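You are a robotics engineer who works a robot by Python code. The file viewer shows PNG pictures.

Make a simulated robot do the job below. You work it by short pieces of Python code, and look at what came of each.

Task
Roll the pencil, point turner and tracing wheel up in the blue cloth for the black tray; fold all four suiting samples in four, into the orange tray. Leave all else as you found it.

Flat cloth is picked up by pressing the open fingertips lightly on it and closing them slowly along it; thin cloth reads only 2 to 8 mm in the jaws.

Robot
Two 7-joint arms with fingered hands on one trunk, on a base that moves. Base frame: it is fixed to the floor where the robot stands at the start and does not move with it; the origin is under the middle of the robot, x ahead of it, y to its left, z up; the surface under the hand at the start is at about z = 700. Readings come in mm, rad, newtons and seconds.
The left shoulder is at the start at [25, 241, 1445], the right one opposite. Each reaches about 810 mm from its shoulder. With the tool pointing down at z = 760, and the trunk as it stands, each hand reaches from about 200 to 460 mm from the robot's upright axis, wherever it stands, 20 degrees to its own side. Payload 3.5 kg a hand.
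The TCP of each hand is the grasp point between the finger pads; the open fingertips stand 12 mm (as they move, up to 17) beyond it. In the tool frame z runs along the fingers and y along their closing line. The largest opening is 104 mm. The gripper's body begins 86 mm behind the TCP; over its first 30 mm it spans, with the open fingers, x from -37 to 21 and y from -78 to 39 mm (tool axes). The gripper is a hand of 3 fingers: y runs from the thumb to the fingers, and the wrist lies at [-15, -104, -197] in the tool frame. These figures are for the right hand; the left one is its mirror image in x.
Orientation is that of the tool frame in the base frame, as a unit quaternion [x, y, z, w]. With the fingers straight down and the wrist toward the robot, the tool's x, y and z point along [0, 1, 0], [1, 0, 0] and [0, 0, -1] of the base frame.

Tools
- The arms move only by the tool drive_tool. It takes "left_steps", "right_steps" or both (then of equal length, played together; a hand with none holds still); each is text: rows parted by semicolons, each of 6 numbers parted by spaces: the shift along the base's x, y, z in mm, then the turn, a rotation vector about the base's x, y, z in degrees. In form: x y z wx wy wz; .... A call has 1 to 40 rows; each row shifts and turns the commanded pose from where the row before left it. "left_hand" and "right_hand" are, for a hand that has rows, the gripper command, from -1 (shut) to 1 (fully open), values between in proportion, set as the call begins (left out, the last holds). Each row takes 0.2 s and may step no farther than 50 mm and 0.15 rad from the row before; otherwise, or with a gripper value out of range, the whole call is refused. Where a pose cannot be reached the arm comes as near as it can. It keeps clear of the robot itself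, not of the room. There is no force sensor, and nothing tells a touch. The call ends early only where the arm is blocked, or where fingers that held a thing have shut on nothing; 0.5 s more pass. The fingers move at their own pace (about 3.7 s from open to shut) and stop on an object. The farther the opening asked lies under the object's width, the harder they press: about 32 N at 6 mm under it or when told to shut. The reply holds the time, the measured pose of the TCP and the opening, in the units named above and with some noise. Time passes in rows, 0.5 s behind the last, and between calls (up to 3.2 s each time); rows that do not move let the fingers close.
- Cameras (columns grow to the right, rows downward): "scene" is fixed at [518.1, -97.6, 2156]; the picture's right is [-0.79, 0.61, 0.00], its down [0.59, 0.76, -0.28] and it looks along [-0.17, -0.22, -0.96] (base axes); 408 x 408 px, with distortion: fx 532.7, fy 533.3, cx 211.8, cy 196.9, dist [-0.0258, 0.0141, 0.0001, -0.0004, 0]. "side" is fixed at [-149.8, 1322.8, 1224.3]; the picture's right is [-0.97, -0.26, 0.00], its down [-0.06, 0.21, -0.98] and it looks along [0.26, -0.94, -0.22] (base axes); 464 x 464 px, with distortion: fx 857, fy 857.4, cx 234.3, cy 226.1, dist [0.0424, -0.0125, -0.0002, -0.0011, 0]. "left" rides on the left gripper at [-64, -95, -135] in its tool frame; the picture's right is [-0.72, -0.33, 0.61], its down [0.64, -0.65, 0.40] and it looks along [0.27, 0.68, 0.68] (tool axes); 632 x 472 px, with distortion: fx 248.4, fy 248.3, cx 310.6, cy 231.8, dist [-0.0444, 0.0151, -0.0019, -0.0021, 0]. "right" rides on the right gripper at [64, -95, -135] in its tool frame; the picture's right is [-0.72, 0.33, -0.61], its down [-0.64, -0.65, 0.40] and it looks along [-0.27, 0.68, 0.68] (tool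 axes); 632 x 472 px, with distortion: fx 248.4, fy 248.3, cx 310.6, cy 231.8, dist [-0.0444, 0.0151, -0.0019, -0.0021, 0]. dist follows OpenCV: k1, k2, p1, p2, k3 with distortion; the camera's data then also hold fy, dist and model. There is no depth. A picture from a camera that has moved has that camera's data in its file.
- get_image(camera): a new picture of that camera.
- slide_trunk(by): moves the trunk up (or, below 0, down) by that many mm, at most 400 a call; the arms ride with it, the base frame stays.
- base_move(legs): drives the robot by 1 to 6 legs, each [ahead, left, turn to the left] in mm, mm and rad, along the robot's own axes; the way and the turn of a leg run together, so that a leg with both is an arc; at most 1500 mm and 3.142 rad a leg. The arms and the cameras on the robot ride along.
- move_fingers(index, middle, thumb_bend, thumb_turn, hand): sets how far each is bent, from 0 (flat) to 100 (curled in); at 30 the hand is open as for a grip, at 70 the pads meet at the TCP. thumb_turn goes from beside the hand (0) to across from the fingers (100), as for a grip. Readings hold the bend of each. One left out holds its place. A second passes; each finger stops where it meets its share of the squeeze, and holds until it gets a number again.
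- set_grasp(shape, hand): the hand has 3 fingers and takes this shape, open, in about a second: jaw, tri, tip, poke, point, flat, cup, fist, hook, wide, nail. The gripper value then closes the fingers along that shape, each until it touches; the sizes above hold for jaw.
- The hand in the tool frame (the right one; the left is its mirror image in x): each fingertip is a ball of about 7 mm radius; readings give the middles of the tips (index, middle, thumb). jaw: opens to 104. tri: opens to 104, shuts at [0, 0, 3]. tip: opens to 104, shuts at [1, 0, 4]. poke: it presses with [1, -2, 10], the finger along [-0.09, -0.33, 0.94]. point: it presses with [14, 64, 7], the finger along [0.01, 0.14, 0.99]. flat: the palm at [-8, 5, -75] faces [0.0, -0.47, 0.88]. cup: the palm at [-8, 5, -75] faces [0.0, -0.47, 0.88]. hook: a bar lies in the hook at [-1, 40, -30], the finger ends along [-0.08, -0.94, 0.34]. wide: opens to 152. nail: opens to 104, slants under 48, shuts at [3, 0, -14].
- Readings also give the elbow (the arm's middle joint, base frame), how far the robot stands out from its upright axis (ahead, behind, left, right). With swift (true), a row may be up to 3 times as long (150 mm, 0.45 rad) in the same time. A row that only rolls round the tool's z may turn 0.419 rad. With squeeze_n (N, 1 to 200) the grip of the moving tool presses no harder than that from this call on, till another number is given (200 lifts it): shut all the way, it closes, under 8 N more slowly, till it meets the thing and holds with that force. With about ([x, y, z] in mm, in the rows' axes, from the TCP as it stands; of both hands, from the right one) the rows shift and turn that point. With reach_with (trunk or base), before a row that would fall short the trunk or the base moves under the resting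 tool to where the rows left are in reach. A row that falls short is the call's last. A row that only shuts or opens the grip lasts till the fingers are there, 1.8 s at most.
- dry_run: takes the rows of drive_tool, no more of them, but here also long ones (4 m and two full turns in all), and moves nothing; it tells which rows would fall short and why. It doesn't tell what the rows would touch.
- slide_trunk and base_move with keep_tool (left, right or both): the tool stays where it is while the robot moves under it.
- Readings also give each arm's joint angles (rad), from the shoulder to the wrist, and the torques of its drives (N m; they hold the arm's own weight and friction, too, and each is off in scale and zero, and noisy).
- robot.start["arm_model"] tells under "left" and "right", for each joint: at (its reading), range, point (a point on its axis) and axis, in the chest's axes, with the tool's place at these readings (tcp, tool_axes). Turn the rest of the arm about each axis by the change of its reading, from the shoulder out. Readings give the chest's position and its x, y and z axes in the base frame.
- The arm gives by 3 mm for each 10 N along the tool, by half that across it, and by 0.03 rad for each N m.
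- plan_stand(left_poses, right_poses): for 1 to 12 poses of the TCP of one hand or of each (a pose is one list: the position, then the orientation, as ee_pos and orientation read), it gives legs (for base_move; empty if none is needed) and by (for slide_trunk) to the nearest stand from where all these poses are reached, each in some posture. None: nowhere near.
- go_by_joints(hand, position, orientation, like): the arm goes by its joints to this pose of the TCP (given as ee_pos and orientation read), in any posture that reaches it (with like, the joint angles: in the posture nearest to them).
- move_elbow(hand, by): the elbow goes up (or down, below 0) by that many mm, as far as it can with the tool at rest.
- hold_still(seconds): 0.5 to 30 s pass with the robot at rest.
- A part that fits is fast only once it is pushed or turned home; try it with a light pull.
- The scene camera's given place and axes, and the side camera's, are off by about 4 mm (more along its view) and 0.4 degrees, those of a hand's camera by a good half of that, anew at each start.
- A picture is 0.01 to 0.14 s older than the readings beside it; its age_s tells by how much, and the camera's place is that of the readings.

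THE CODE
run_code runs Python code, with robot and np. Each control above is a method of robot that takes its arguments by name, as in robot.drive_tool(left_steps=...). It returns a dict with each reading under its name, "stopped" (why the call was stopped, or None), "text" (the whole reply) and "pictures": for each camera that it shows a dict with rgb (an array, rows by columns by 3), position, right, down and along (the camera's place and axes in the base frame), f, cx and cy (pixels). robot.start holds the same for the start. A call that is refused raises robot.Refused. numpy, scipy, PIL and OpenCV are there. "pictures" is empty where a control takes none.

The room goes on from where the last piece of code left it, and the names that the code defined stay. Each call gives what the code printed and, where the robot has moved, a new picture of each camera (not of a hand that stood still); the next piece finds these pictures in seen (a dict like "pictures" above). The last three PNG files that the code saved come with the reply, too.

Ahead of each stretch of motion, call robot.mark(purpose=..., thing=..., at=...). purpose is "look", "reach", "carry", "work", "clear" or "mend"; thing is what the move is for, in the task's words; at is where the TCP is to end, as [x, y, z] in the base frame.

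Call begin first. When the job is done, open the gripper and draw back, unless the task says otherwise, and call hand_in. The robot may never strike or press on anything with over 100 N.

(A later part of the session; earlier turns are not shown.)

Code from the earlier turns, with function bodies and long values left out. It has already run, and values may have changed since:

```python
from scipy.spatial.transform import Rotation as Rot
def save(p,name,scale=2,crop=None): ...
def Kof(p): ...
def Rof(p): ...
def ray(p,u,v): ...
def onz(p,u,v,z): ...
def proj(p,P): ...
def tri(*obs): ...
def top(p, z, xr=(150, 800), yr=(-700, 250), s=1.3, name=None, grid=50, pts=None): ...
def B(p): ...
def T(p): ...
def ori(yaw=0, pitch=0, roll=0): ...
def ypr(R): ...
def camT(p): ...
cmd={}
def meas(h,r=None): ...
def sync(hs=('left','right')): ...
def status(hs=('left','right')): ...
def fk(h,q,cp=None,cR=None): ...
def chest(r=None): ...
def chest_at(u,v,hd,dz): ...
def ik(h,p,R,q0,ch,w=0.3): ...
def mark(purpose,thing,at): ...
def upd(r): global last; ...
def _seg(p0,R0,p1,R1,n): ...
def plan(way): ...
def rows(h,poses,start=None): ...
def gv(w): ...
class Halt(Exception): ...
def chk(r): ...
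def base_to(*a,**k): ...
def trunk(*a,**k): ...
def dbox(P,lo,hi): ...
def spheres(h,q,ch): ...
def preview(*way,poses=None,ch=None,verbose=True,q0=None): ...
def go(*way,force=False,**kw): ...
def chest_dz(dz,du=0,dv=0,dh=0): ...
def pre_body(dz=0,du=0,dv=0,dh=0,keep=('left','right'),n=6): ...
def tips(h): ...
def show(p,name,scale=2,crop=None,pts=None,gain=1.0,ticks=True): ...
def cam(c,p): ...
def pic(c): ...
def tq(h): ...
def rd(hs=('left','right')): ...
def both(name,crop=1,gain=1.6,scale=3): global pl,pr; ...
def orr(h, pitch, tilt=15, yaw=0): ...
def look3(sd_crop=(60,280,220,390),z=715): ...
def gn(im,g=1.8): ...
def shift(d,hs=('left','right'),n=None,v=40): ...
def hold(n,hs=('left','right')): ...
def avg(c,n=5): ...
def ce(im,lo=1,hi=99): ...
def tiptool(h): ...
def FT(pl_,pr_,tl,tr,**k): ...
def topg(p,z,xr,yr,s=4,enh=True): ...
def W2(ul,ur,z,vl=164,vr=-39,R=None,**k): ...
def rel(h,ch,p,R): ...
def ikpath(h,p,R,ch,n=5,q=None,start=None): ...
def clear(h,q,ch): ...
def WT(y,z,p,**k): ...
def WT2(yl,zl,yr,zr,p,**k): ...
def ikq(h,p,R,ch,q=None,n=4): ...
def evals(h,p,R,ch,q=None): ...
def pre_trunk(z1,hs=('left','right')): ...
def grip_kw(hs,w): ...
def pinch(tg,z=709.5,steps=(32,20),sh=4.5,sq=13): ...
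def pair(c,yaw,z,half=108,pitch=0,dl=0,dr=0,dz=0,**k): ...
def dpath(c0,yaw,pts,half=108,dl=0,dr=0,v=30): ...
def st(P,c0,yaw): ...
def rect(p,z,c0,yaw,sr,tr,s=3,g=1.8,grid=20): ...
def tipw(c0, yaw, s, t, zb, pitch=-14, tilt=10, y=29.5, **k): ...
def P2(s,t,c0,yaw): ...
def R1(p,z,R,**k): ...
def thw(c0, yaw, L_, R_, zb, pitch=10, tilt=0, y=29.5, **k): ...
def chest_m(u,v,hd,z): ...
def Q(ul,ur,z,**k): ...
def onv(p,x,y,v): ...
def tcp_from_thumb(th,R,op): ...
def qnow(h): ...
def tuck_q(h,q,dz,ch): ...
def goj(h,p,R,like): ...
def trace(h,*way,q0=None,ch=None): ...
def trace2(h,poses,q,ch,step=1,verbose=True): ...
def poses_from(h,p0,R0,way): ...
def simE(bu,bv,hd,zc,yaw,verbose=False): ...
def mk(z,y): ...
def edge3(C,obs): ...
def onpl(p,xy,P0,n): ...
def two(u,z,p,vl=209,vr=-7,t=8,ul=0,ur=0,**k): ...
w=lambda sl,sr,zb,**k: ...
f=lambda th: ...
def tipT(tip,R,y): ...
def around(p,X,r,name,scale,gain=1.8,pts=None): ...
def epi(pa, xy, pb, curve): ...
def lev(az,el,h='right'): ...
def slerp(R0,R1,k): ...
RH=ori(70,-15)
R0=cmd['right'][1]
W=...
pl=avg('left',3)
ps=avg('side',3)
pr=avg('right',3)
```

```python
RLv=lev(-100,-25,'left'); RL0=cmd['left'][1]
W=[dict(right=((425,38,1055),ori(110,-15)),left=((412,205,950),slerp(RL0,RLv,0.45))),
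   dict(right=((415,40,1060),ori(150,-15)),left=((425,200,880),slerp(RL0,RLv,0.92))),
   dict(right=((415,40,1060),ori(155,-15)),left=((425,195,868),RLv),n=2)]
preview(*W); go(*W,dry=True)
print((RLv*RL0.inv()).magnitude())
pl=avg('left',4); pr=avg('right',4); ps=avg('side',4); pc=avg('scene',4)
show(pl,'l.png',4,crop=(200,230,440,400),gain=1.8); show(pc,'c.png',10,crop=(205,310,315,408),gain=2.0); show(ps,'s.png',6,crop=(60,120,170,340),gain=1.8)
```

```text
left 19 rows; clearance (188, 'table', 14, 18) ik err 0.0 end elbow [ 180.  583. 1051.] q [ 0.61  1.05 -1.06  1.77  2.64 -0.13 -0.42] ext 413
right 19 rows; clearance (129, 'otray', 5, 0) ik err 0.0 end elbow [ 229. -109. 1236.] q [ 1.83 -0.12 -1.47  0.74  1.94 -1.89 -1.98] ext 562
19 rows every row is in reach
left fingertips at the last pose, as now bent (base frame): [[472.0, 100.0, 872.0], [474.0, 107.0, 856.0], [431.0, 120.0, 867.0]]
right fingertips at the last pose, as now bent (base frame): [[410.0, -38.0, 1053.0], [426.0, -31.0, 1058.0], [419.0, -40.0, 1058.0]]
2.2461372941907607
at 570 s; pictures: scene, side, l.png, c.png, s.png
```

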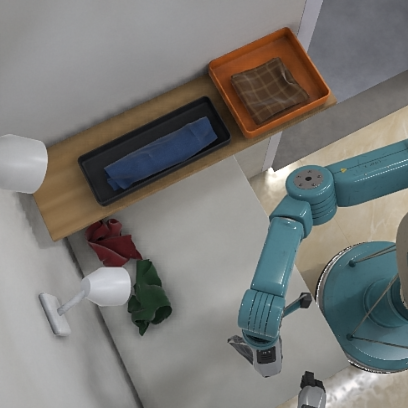

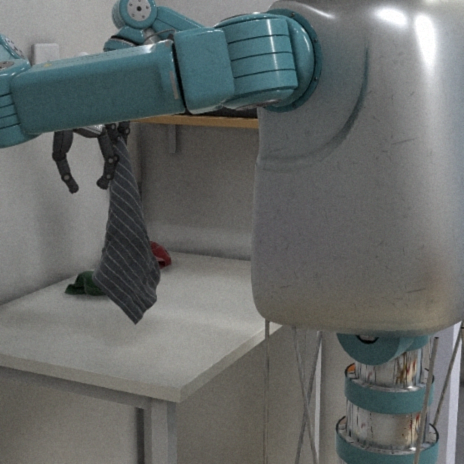

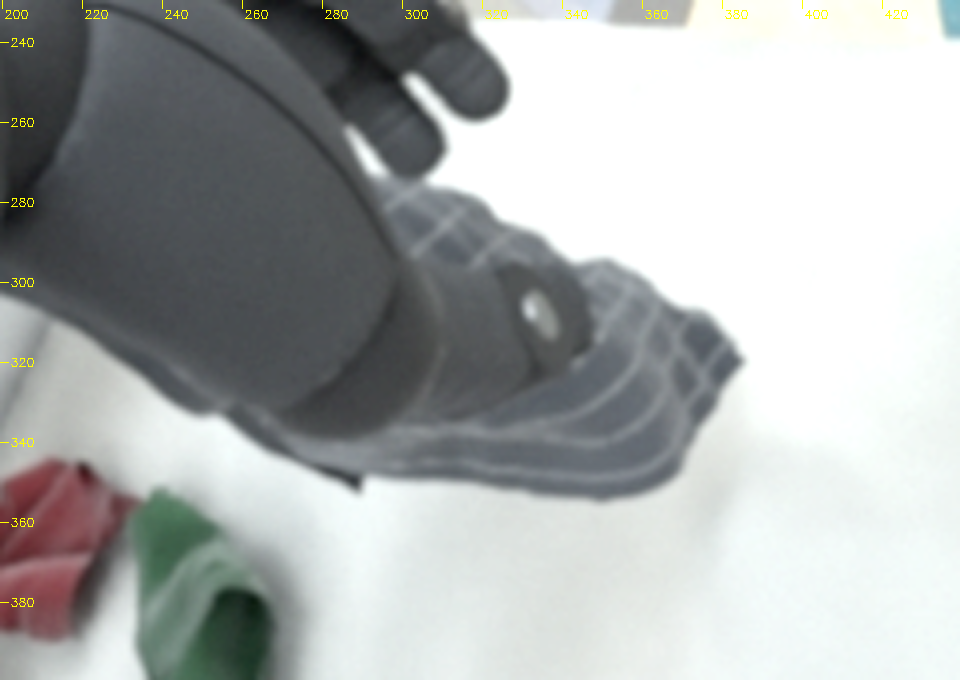

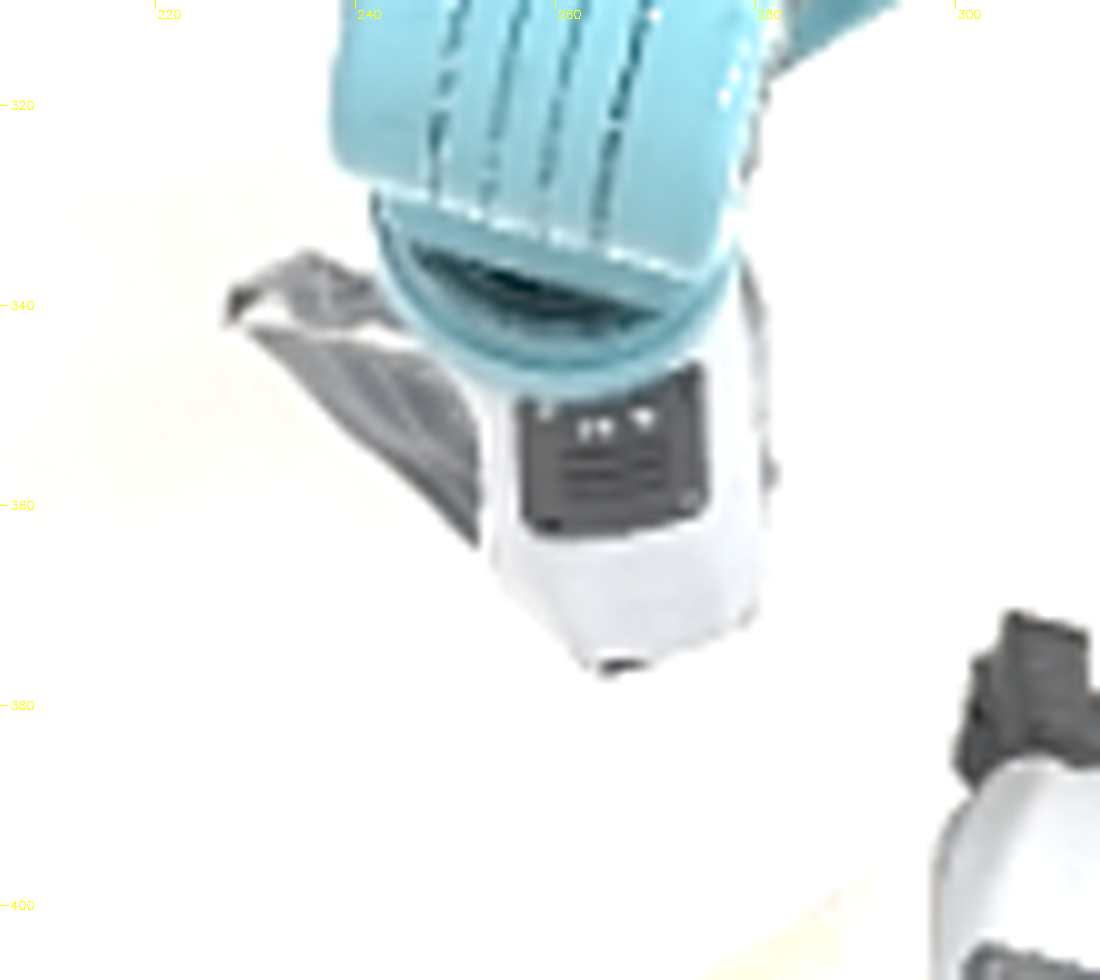

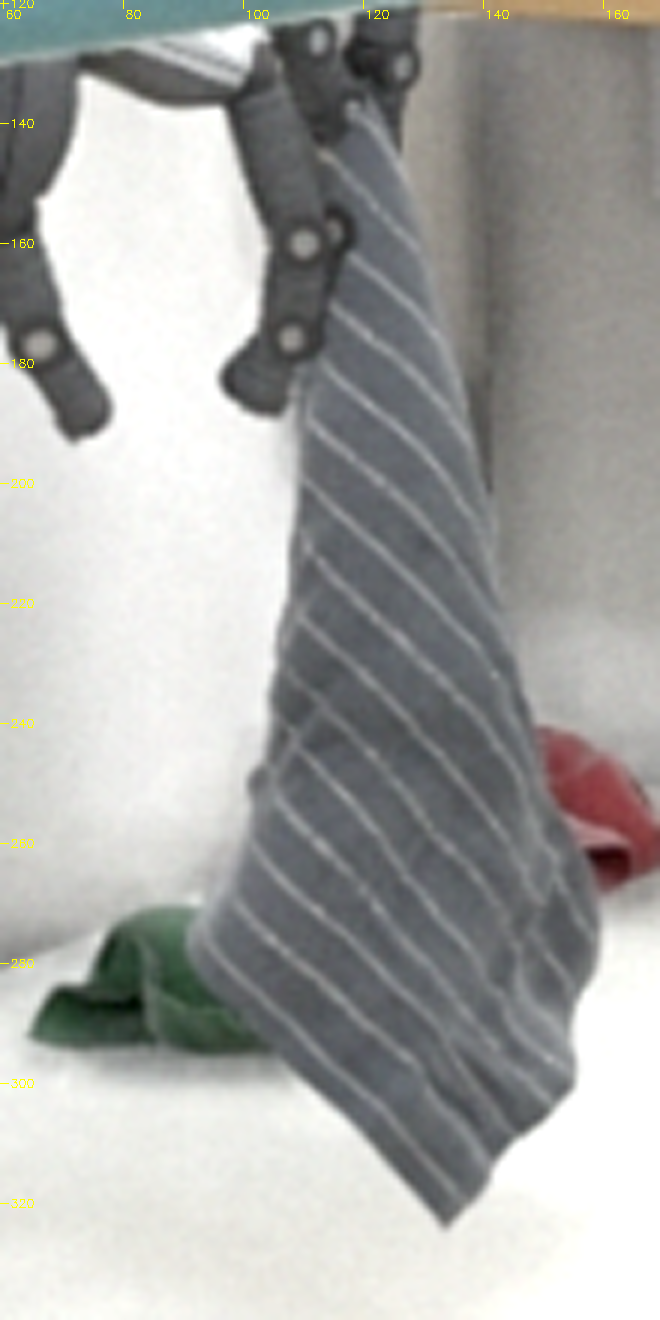

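```python
pl=avg('left',5); pr=avg('right',5); ps=avg('side',5); pc=avg('scene',5)
show(pl,'l.png',5,crop=(200,270,400,370),gain=1.8); show(pc,'c.png',16,crop=(215,322,275,378),gain=2.0); show(pr,'r.png',7,crop=(170,205,330,355),gain=1.8)
print(tri((pl,290,351),(pc,227.5,341.5)),tri((pl,290,351),(pc,229,342)),tri((ps,91,276),(pc,229,342)))
```

```text
(array([486.1,  -4. , 824.8]), [2.9, 2.9]) (array([484.5,  -1. , 828.1]), [3.9, 3.9]) (array([494.9,   9.1, 797.9]), [18.8, 18.8])
at 572 s; pictures: l.png, c.png, r.png
```

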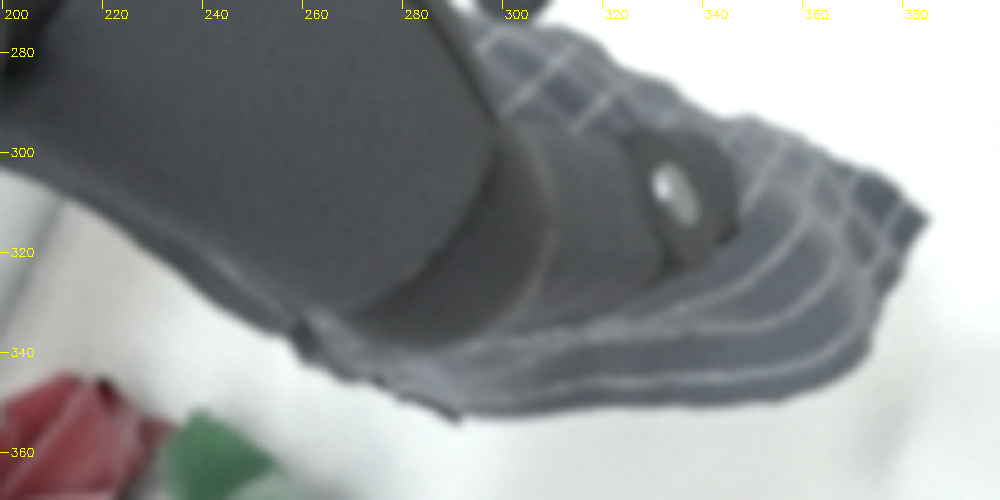

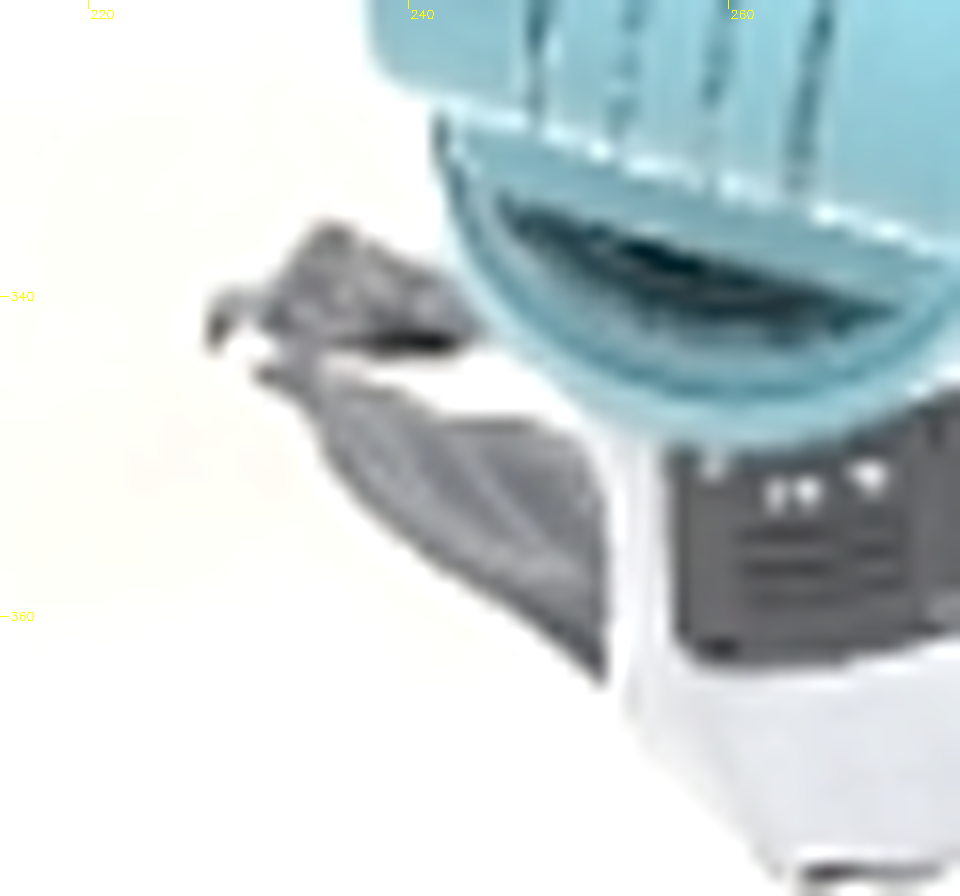

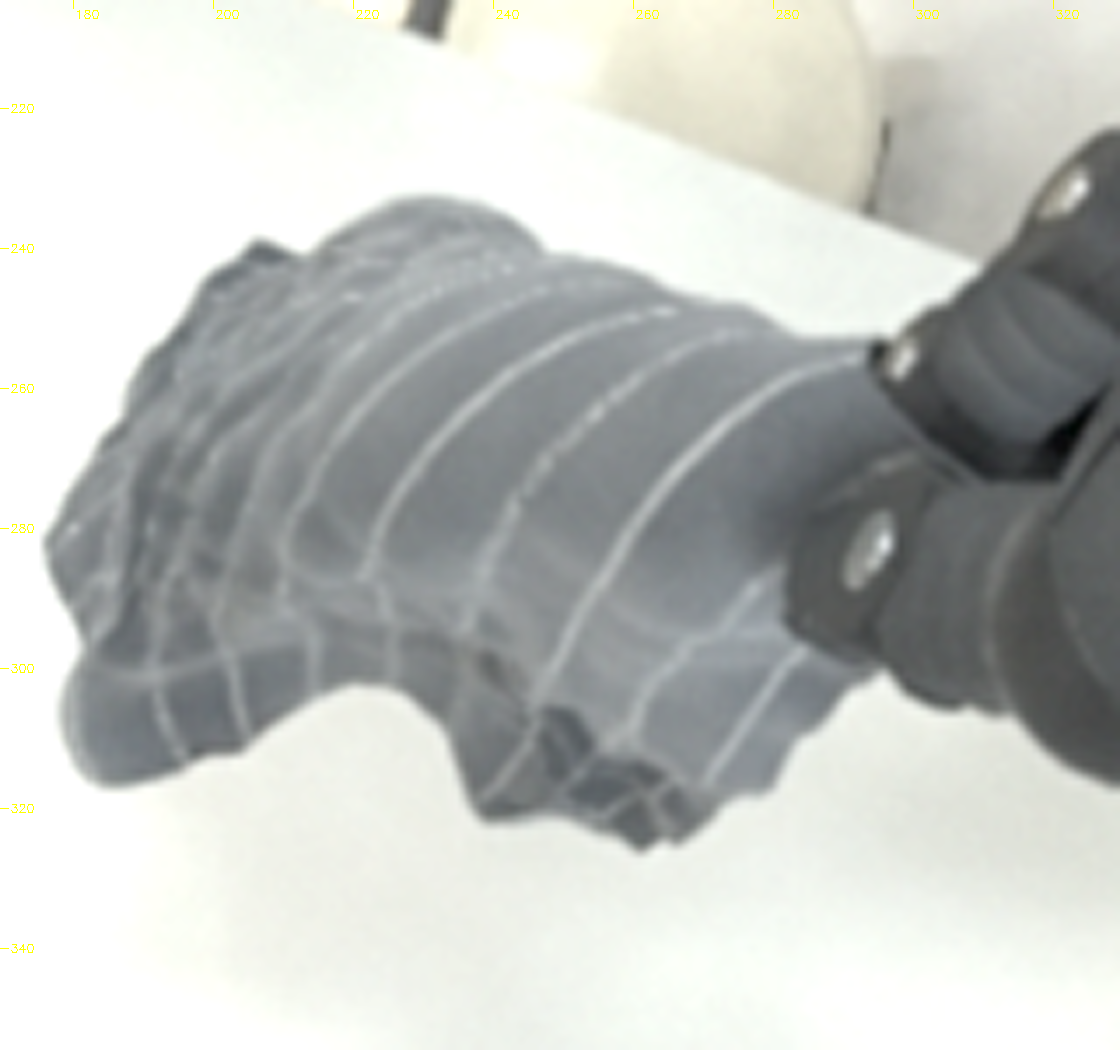

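```python
for P,yw,pt in [((375,55,1055),130,15),((360,55,1055),150,12),((345,55,1055),165,10)]:
    RLv=lev(-110,-28,'left')
    W=[dict(right=(((432+P[0])/2,45,1053),ori((70+yw)/2,(pt-15)/2)),left=((412,215,950),slerp(RL0,RLv,0.45))),
       dict(right=(P,ori(yw,pt)),left=((425,205,870),RLv))]
    print(P,yw,pt); preview(*W); go(*W,dry=True)
```

```text
(375, 55, 1055) 130 15
left 17 rows; clearance (193, 'wall', 11, 3) ik err 0.0 end elbow [ 200.  580. 1068.] q [ 0.78  1.06 -1.19  1.66  2.61 -0.35 -0.41] ext 435
right 17 rows; clearance (79, 'lamp', 11, 16) ik err 0.0 end elbow [ 227. -143. 1158.] q [ 1.52 -0.03 -0.94  0.77  1.93 -1.95 -1.51] ext 559
17 rows every row is in reach
left fingertips at the last pose, as now bent (base frame): [[471.0, 107.0, 873.0], [475.0, 114.0, 858.0], [434.0, 133.0, 869.0]]
right fingertips at the last pose, as now bent (base frame): [[372.0, -11.0, 1050.0], [391.0, -12.0, 1050.0], [380.0, -18.0, 1050.0]]
(360, 55, 1055) 150 12
left 17 rows; clearance (193, 'wall', 11, 3) ik err 0.0 end elbow [ 200.  580. 1068.] q [ 0.78  1.06 -1.19  1.66  2.61 -0.35 -0.41] ext 435
right 17 rows; clearance (105, 'lamp', 11, 12) ik err 0.0 end elbow [ 231. -105. 1218.] q [ 1.78 -0.14 -1.65  0.56  2.46 -2.01 -1.96] ext 573
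17 rows every row is in reach
left fingertips at the last pose, as now bent (base frame): [[471.0, 107.0, 873.0], [475.0, 114.0, 858.0], [434.0, 133.0, 869.0]]
right fingertips at the last pose, as now bent (base frame): [[357.0, -12.0, 1050.0], [375.0, -6.0, 1051.0], [368.0, -15.0, 1051.0]]
(345, 55, 1055) 165 10
left 17 rows; clearance (193, 'wall', 11, 3) ik err 0.0 end elbow [ 200.  580. 1068.] q [ 0.78  1.06 -1.19  1.66  2.61 -0.35 -0.41] ext 435
right 17 rows; clearance (121, 'lamp', 11, 9) ik err 1.1 end elbow [ 224.  -78. 1254.] q [ 1.96 -0.24 -2.19  0.61  2.86 -2.01 -2.3 ] ext 570
17 rows every row is in reach
left fingertips at the last pose, as now bent (base frame): [[471.0, 107.0, 873.0], [475.0, 114.0, 858.0], [434.0, 133.0, 869.0]]
right fingertips at the last pose, as now bent (base frame): [[342.0, -10.0, 1050.0], [358.0, 0.0, 1051.0], [353.0, -11.0, 1051.0]]
at 572 s; pictures: scene, side
```

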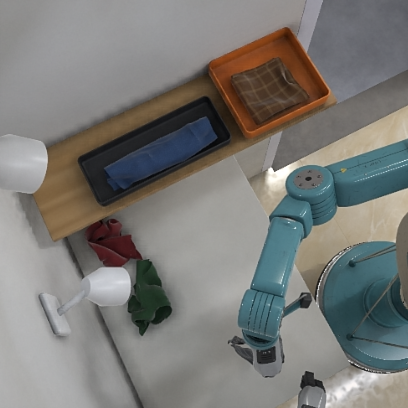

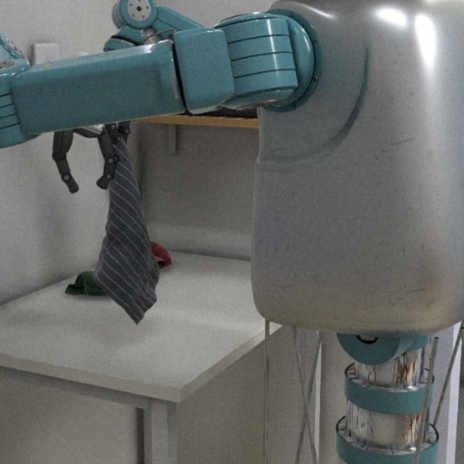

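```python
mark('reach','grey suiting sample, second corner',(420,110,840))
RLv=lev(-120,-32,'left')
W=[dict(right=((402,45,1053),ori(102,0)),left=((420,215,950),slerp(RL0,RLv,0.45))),
   dict(right=((370,52,1055),ori(132,14)),left=((438,205,876),slerp(RL0,RLv,0.93))),
   dict(right=((367,53,1055),ori(135,15)),left=((440,203,870),RLv),n=2)]
preview(*W); go(*W)
upd(robot.hold_still(seconds=2.5)); status()
pl=avg('left',4); pr=avg('right',4); ps=avg('side',4); pc=avg('scene',4)
show(pl,'l.png',2,gain=1.6); show(pr,'r.png',2,gain=1.6); show(ps,'s.png',4,crop=(20,80,280,360),gain=1.8)
```

```text
left 17 rows; clearance (187, 'wall', 11, 3) ik err 0.0 end elbow [ 232.  558. 1077.] q [ 0.98  0.98 -1.32  1.48  2.57 -0.58 -0.41] ext 468
right 17 rows; clearance (84, 'lamp', 11, 14) ik err 0.0 end elbow [ 228. -144. 1171.] q [ 1.57 -0.02 -1.09  0.75  2.06 -1.96 -1.59] ext 561
left pos [439.7 202.4 870.4] ypr [-30.2   0.1 -58. ] err [-0.3 -0.6  0.4] w 30.2 elbow [ 229.  558. 1071.] q [ 0.94  0.98 -1.25  1.48  2.5  -0.6  -0.37]
right pos [ 367.1   53.4 1052.9] ypr [1.348e+02 1.490e+01 1.000e-01] err [ 0.1  0.4 -2.1] w 0.0 elbow [ 229. -148. 1178.] q [ 1.61  0.   -1.21  0.76  2.16 -1.91 -1.61]
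t 578.6 base [-82. 140.] -12.7 chest [ -37.  131. 1200.] stopped None
at 579 s; pictures: scene, right, left, side, l.png, r.png, s.png
```

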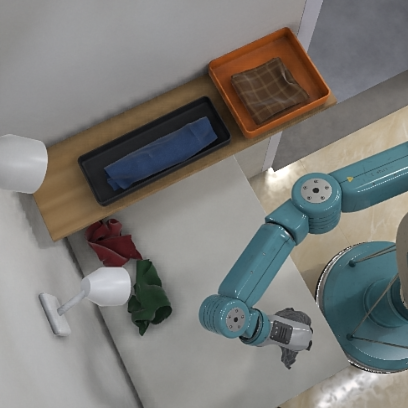

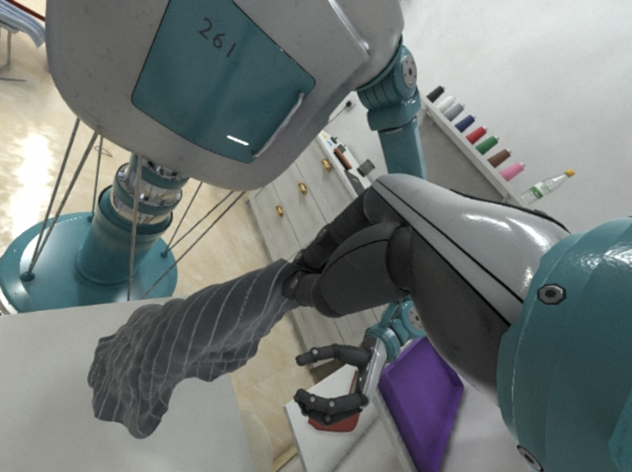

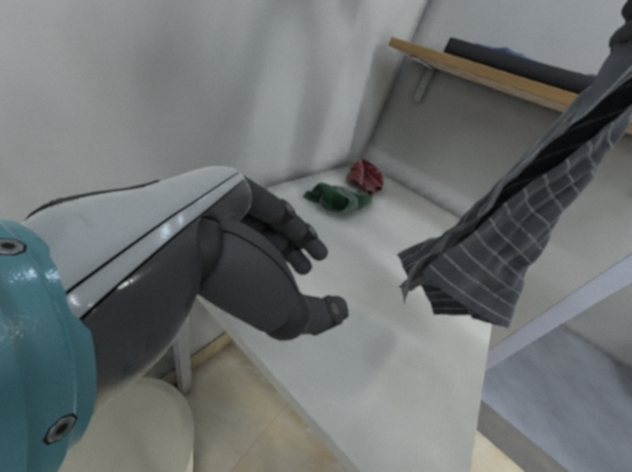

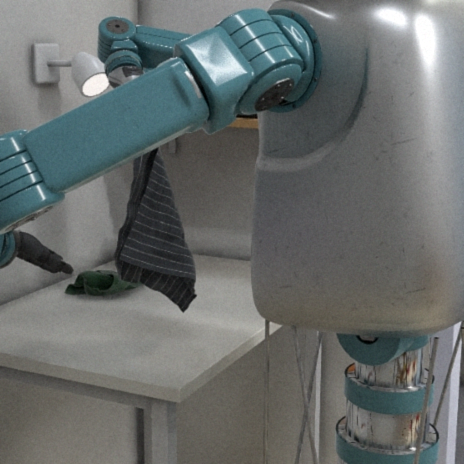

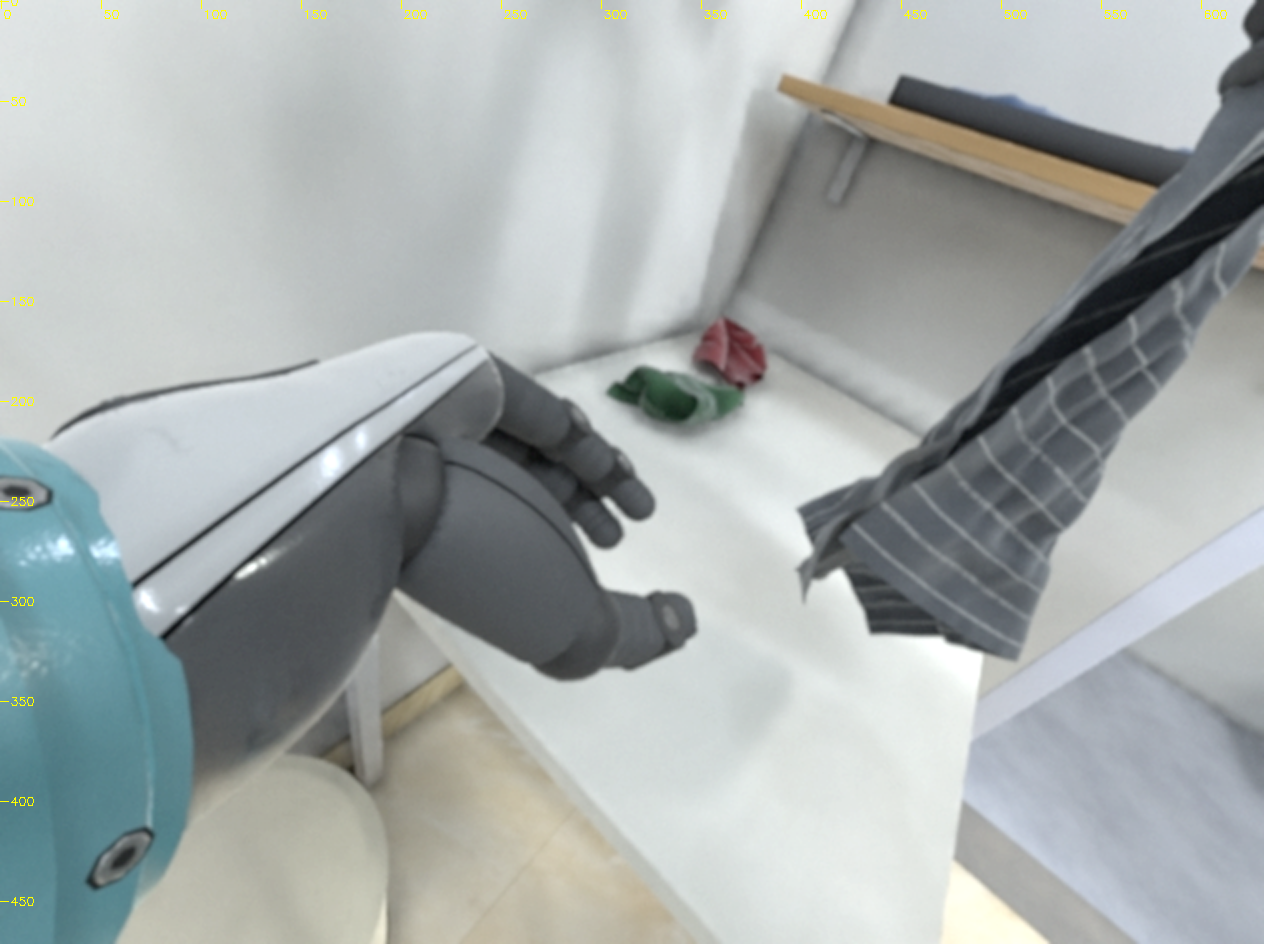

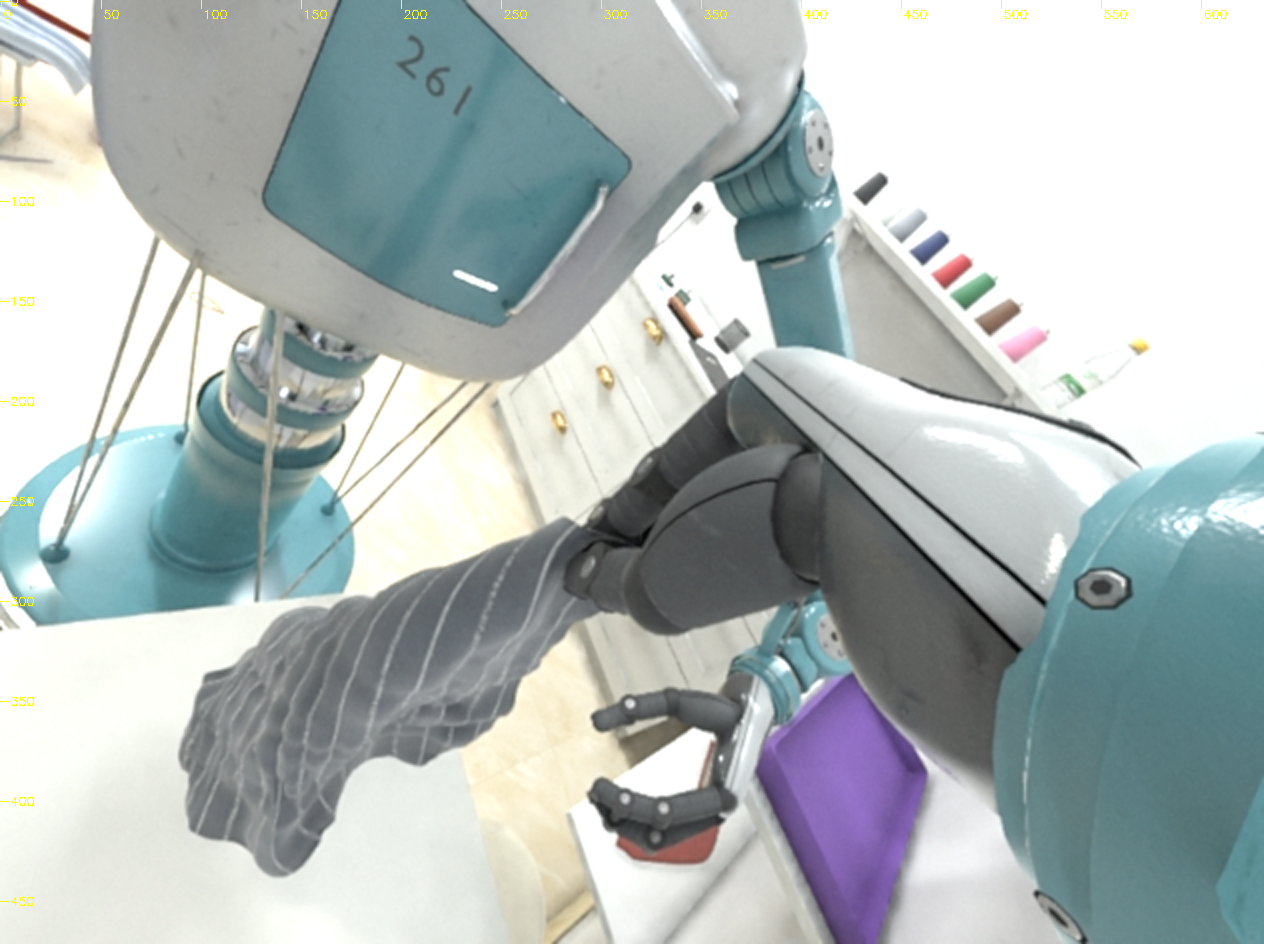

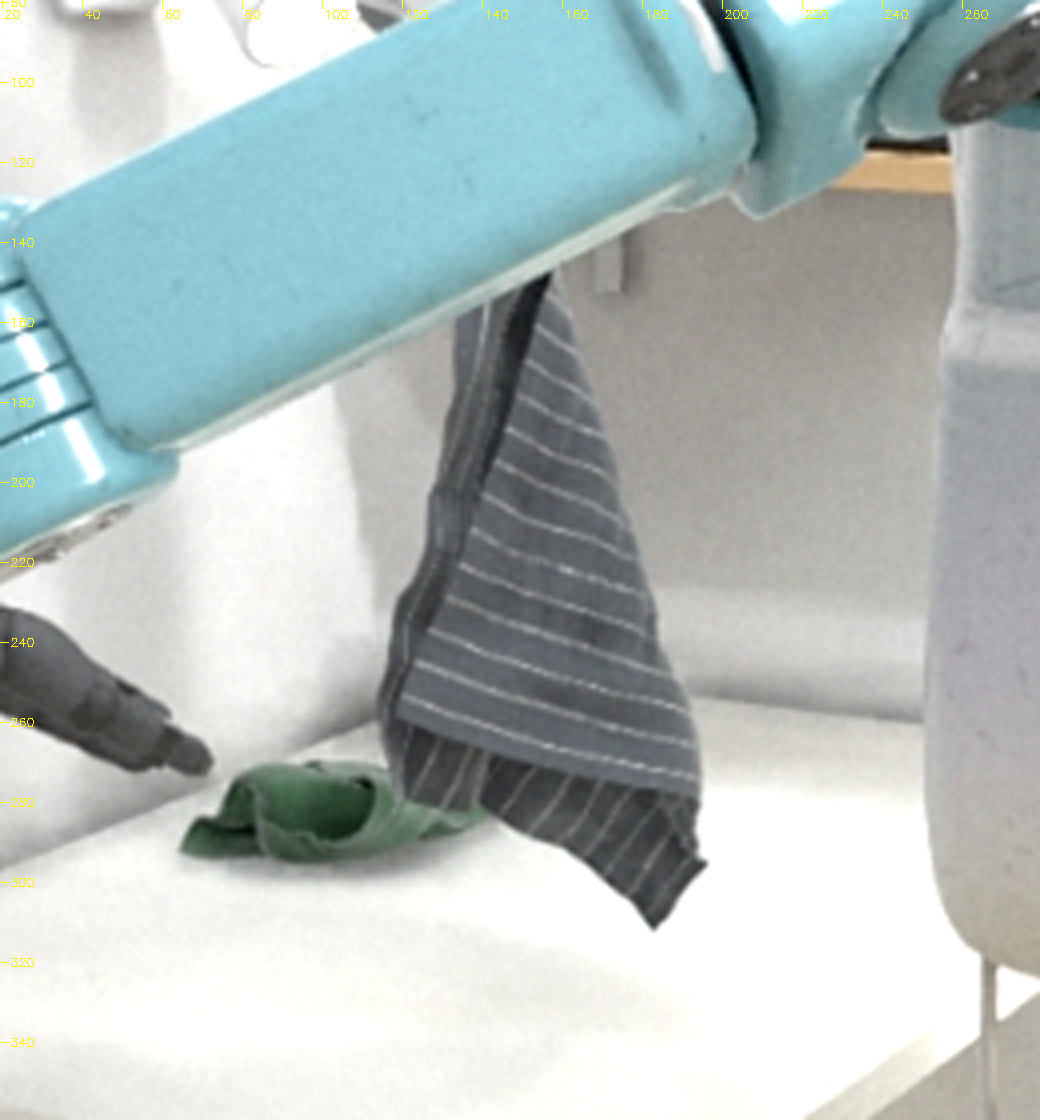

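```python
for P,yw,pt in [((385,45,1055),200,-32),((375,35,1050),205,-35),((375,35,1050),190,-38)]:
    W=[dict(right=(((367+P[0])/2,48,1053),ori((135+yw)/2,(pt+15)/2))),dict(right=(P,ori(yw,pt)))]
    print(P,yw,pt); preview(*W); go(*W,dry=True)
pl=avg('left',4); ps=avg('side',4); pr=avg('right',4)
print('A',tri((pl,420,269),(ps,118.5,258)),'F',tri((pl,401,300),(ps,120,278)),'far',tri((pl,508,329),(ps,195,295)))
show(pl,'l.png',6,crop=(380,160,560,340),gain=1.8)
```

```text
(385, 45, 1055) 200 -32
right 12 rows; clearance (96, 'lamp', 11, 0) ik err 0.0 end elbow [ 224. -173. 1194.] q [ 1.66  0.08 -1.25  1.45  1.56 -1.95 -2.35] ext 472
12 rows every row is in reach
right fingertips at the last pose, as now bent (base frame): [[386.0, -30.0, 1046.0], [390.0, -14.0, 1054.0], [392.0, -26.0, 1054.0]]
(375, 35, 1050) 205 -35
right 12 rows; clearance (98, 'lamp', 11, 0) ik err 0.0 end elbow [ 218. -195. 1178.] q [ 1.61  0.16 -1.21  1.6   1.51 -1.95 -2.39] ext 446
12 rows every row is in reach
right fingertips at the last pose, as now bent (base frame): [[375.0, -38.0, 1041.0], [378.0, -21.0, 1050.0], [381.0, -33.0, 1050.0]]
(375, 35, 1050) 190 -38
right 12 rows; clearance (98, 'lamp', 11, 0) ik err 0.0 end elbow [ 217. -199. 1193.] q [ 1.66  0.17 -1.28  1.64  1.53 -1.85 -2.09] ext 439
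12 rows every row is in reach
right fingertips at the last pose, as now bent (base frame): [[374.0, -37.0, 1041.0], [381.0, -22.0, 1050.0], [380.0, -34.0, 1050.0]]
A (array([387.9, 111.4, 866.8]), [0.4, 0.4]) F (array([382.9, 118.8, 833. ]), [1.8, 1.8]) far (array([277.8,  38.5, 808.8]), [12.8, 12.8])
at 579 s; pictures: scene, side, l.png
```

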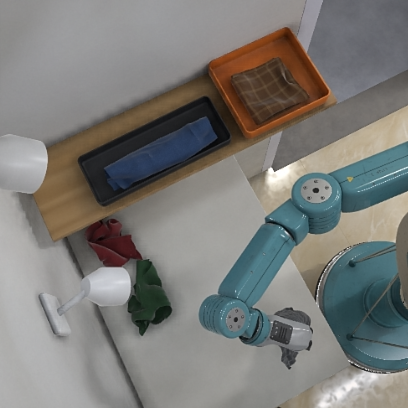

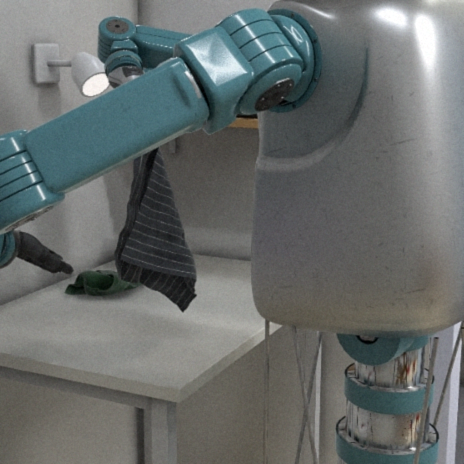

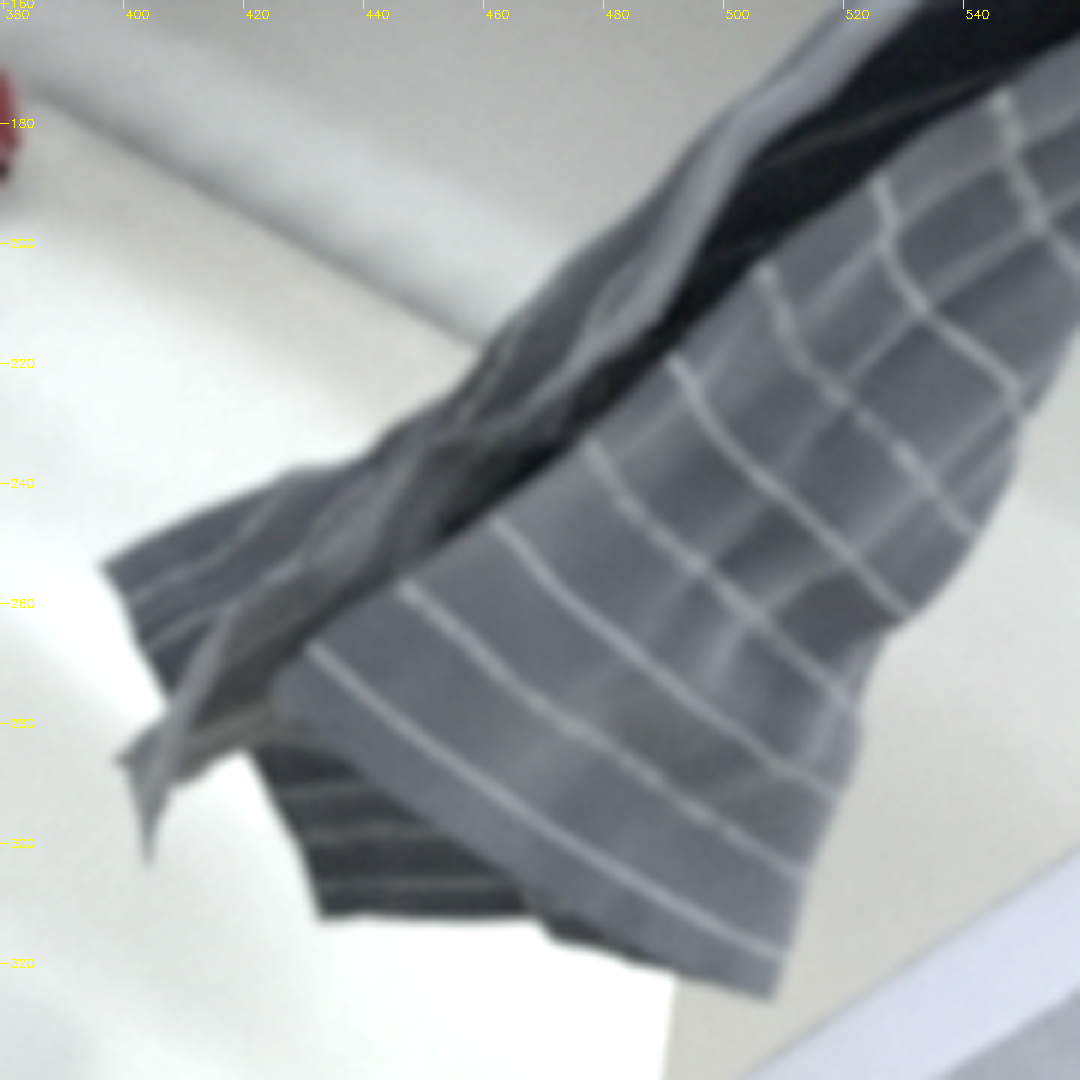

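```python
W=[dict(right=((376,48,1054),ori(165,-8)),w=0.1),dict(right=((384,45,1055),ori(192,-29)),w=0.1),dict(right=((385,45,1055),ori(195,-32)),n=2)]
go(*W); upd(robot.hold_still(seconds=2.5)); status(['right'])
pl=avg('left',4); pr=avg('right',4); ps=avg('side',4); pc=avg('scene',4)
show(pl,'l.png',4,crop=(290,100,590,380),gain=1.8); show(pr,'r.png',3,crop=(130,130,480,420),gain=1.6); show(ps,'s.png',5,crop=(40,140,240,340),gain=1.8)
```

```text
right pos [ 384.4   46.  1054.1] ypr [-165.2  -32.1   -0.5] err [-0.6  1.  -0.9] w 0.0 elbow [ 215. -181. 1260.] q [ 1.91  0.12 -1.58  1.45  1.84 -1.66 -2.29]
t 585.2 base [-82. 140.] -12.7 chest [ -38.  131. 1200.] stopped None
at 585 s; pictures: scene, right, side, l.png, r.png, s.png
```

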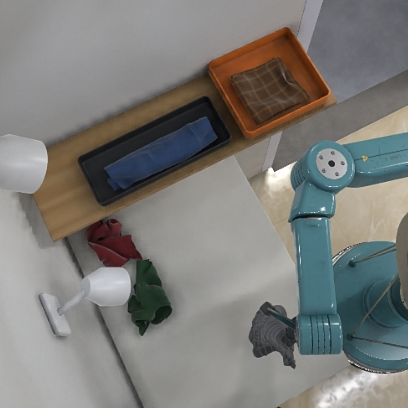

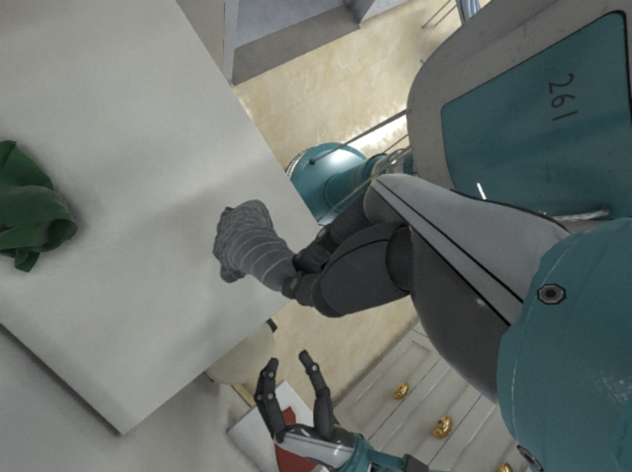

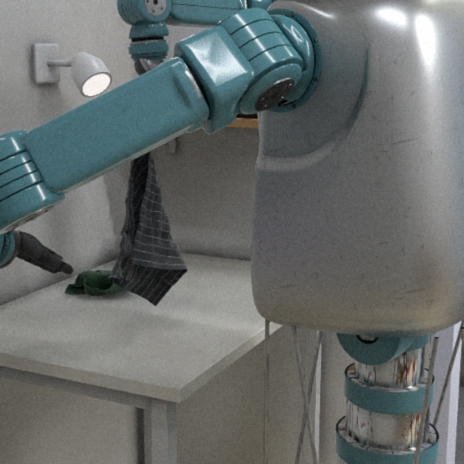

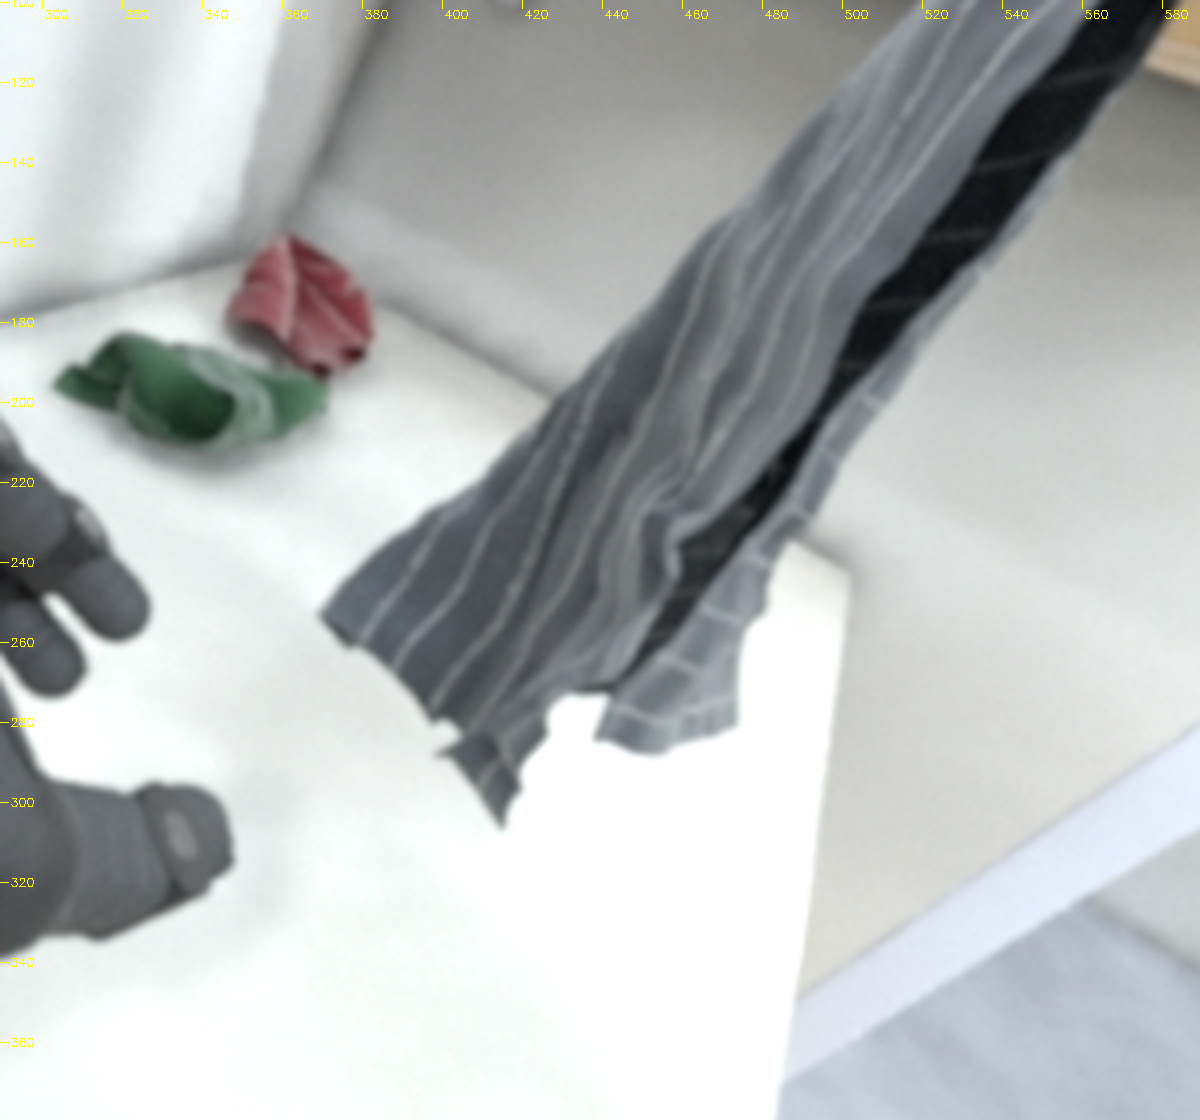

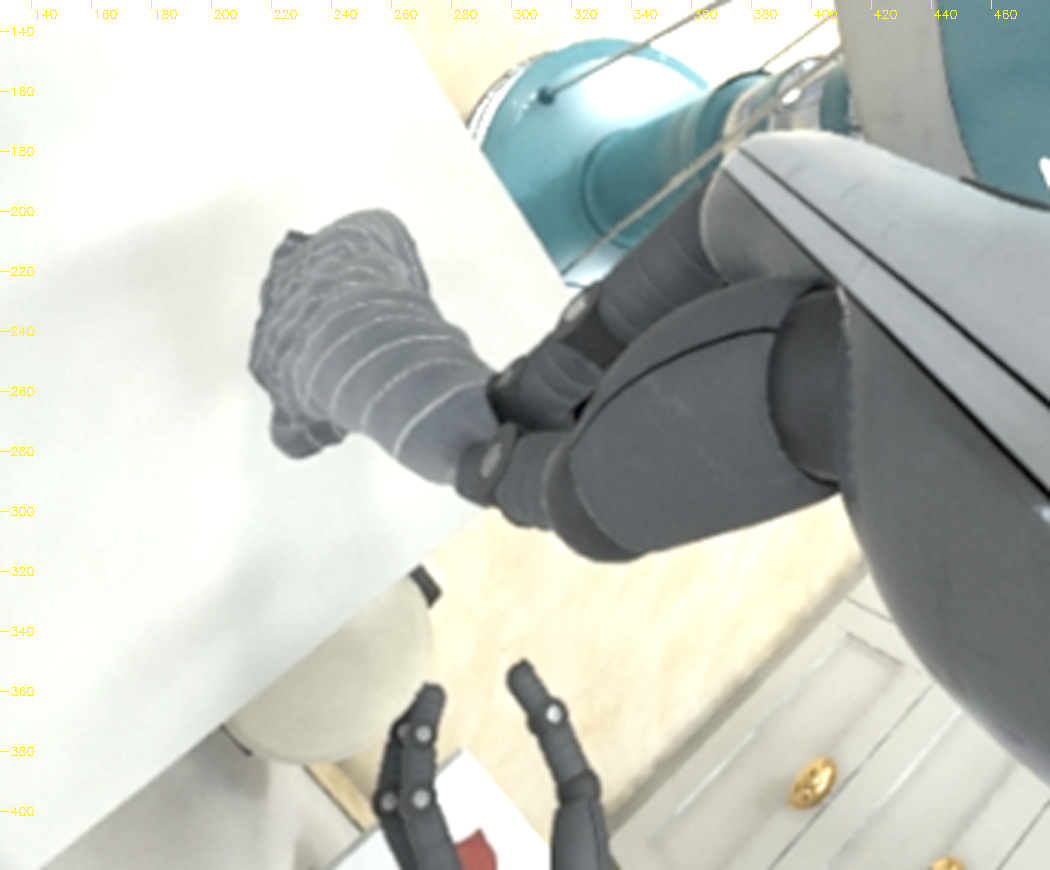

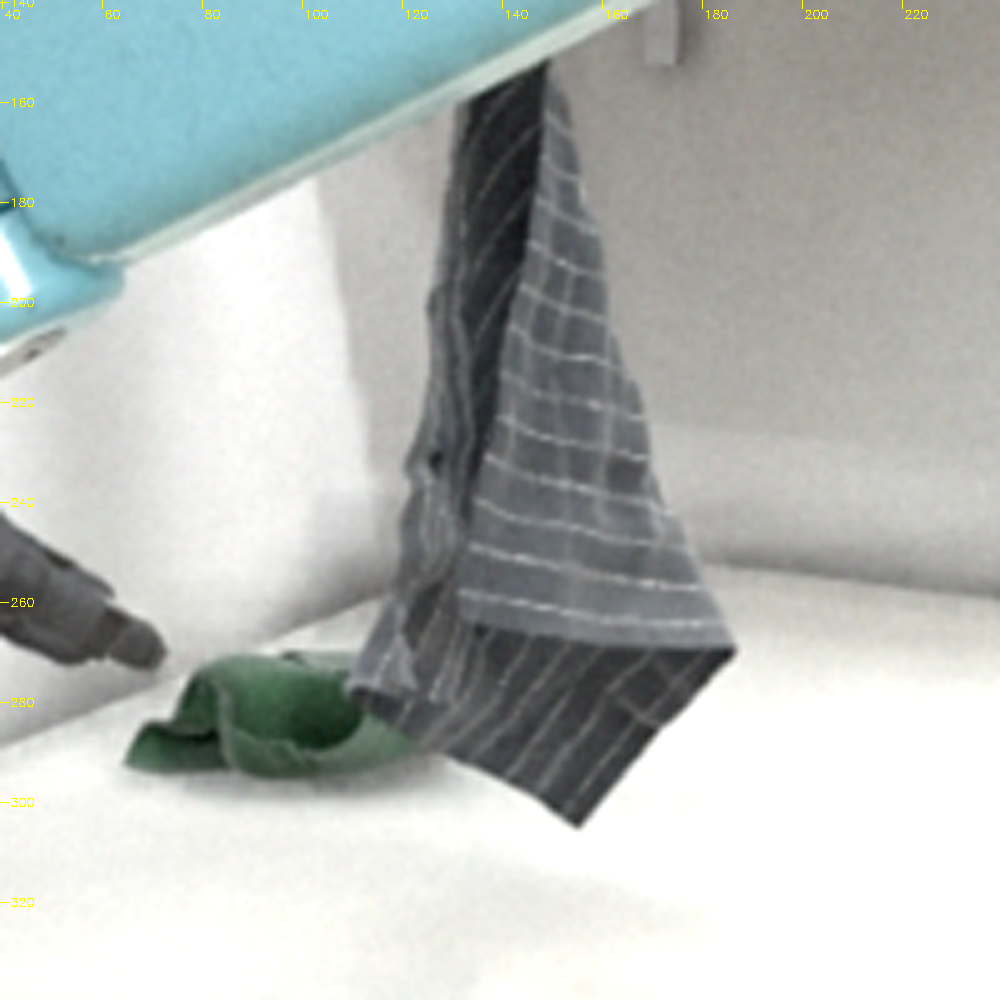

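```python
pl=avg('left',6); ps=avg('side',8); pc=avg('scene',6)
show(pl,'l.png',9,crop=(390,190,530,315),gain=2.0); show(ps,'s.png',11,crop=(100,205,195,310),gain=2.2); show(pc,'c.png',14,crop=(240,295,315,375),gain=2.0)
print('A',tri((pl,438,284),(ps,131,263)),'F',tri((pl,414.5,306),(ps,122,277)),tri((pl,398,288),(ps,109,277)))
```

```text
A (array([367.7, 104.4, 859.4]), [1.2, 1.2]) F (array([372.5, 125.4, 839.6]), [0.8, 0.8]) (array([394.8, 125.4, 840.2]), [4.8, 4.8])
at 585 s; pictures: l.png, s.png, c.png
```

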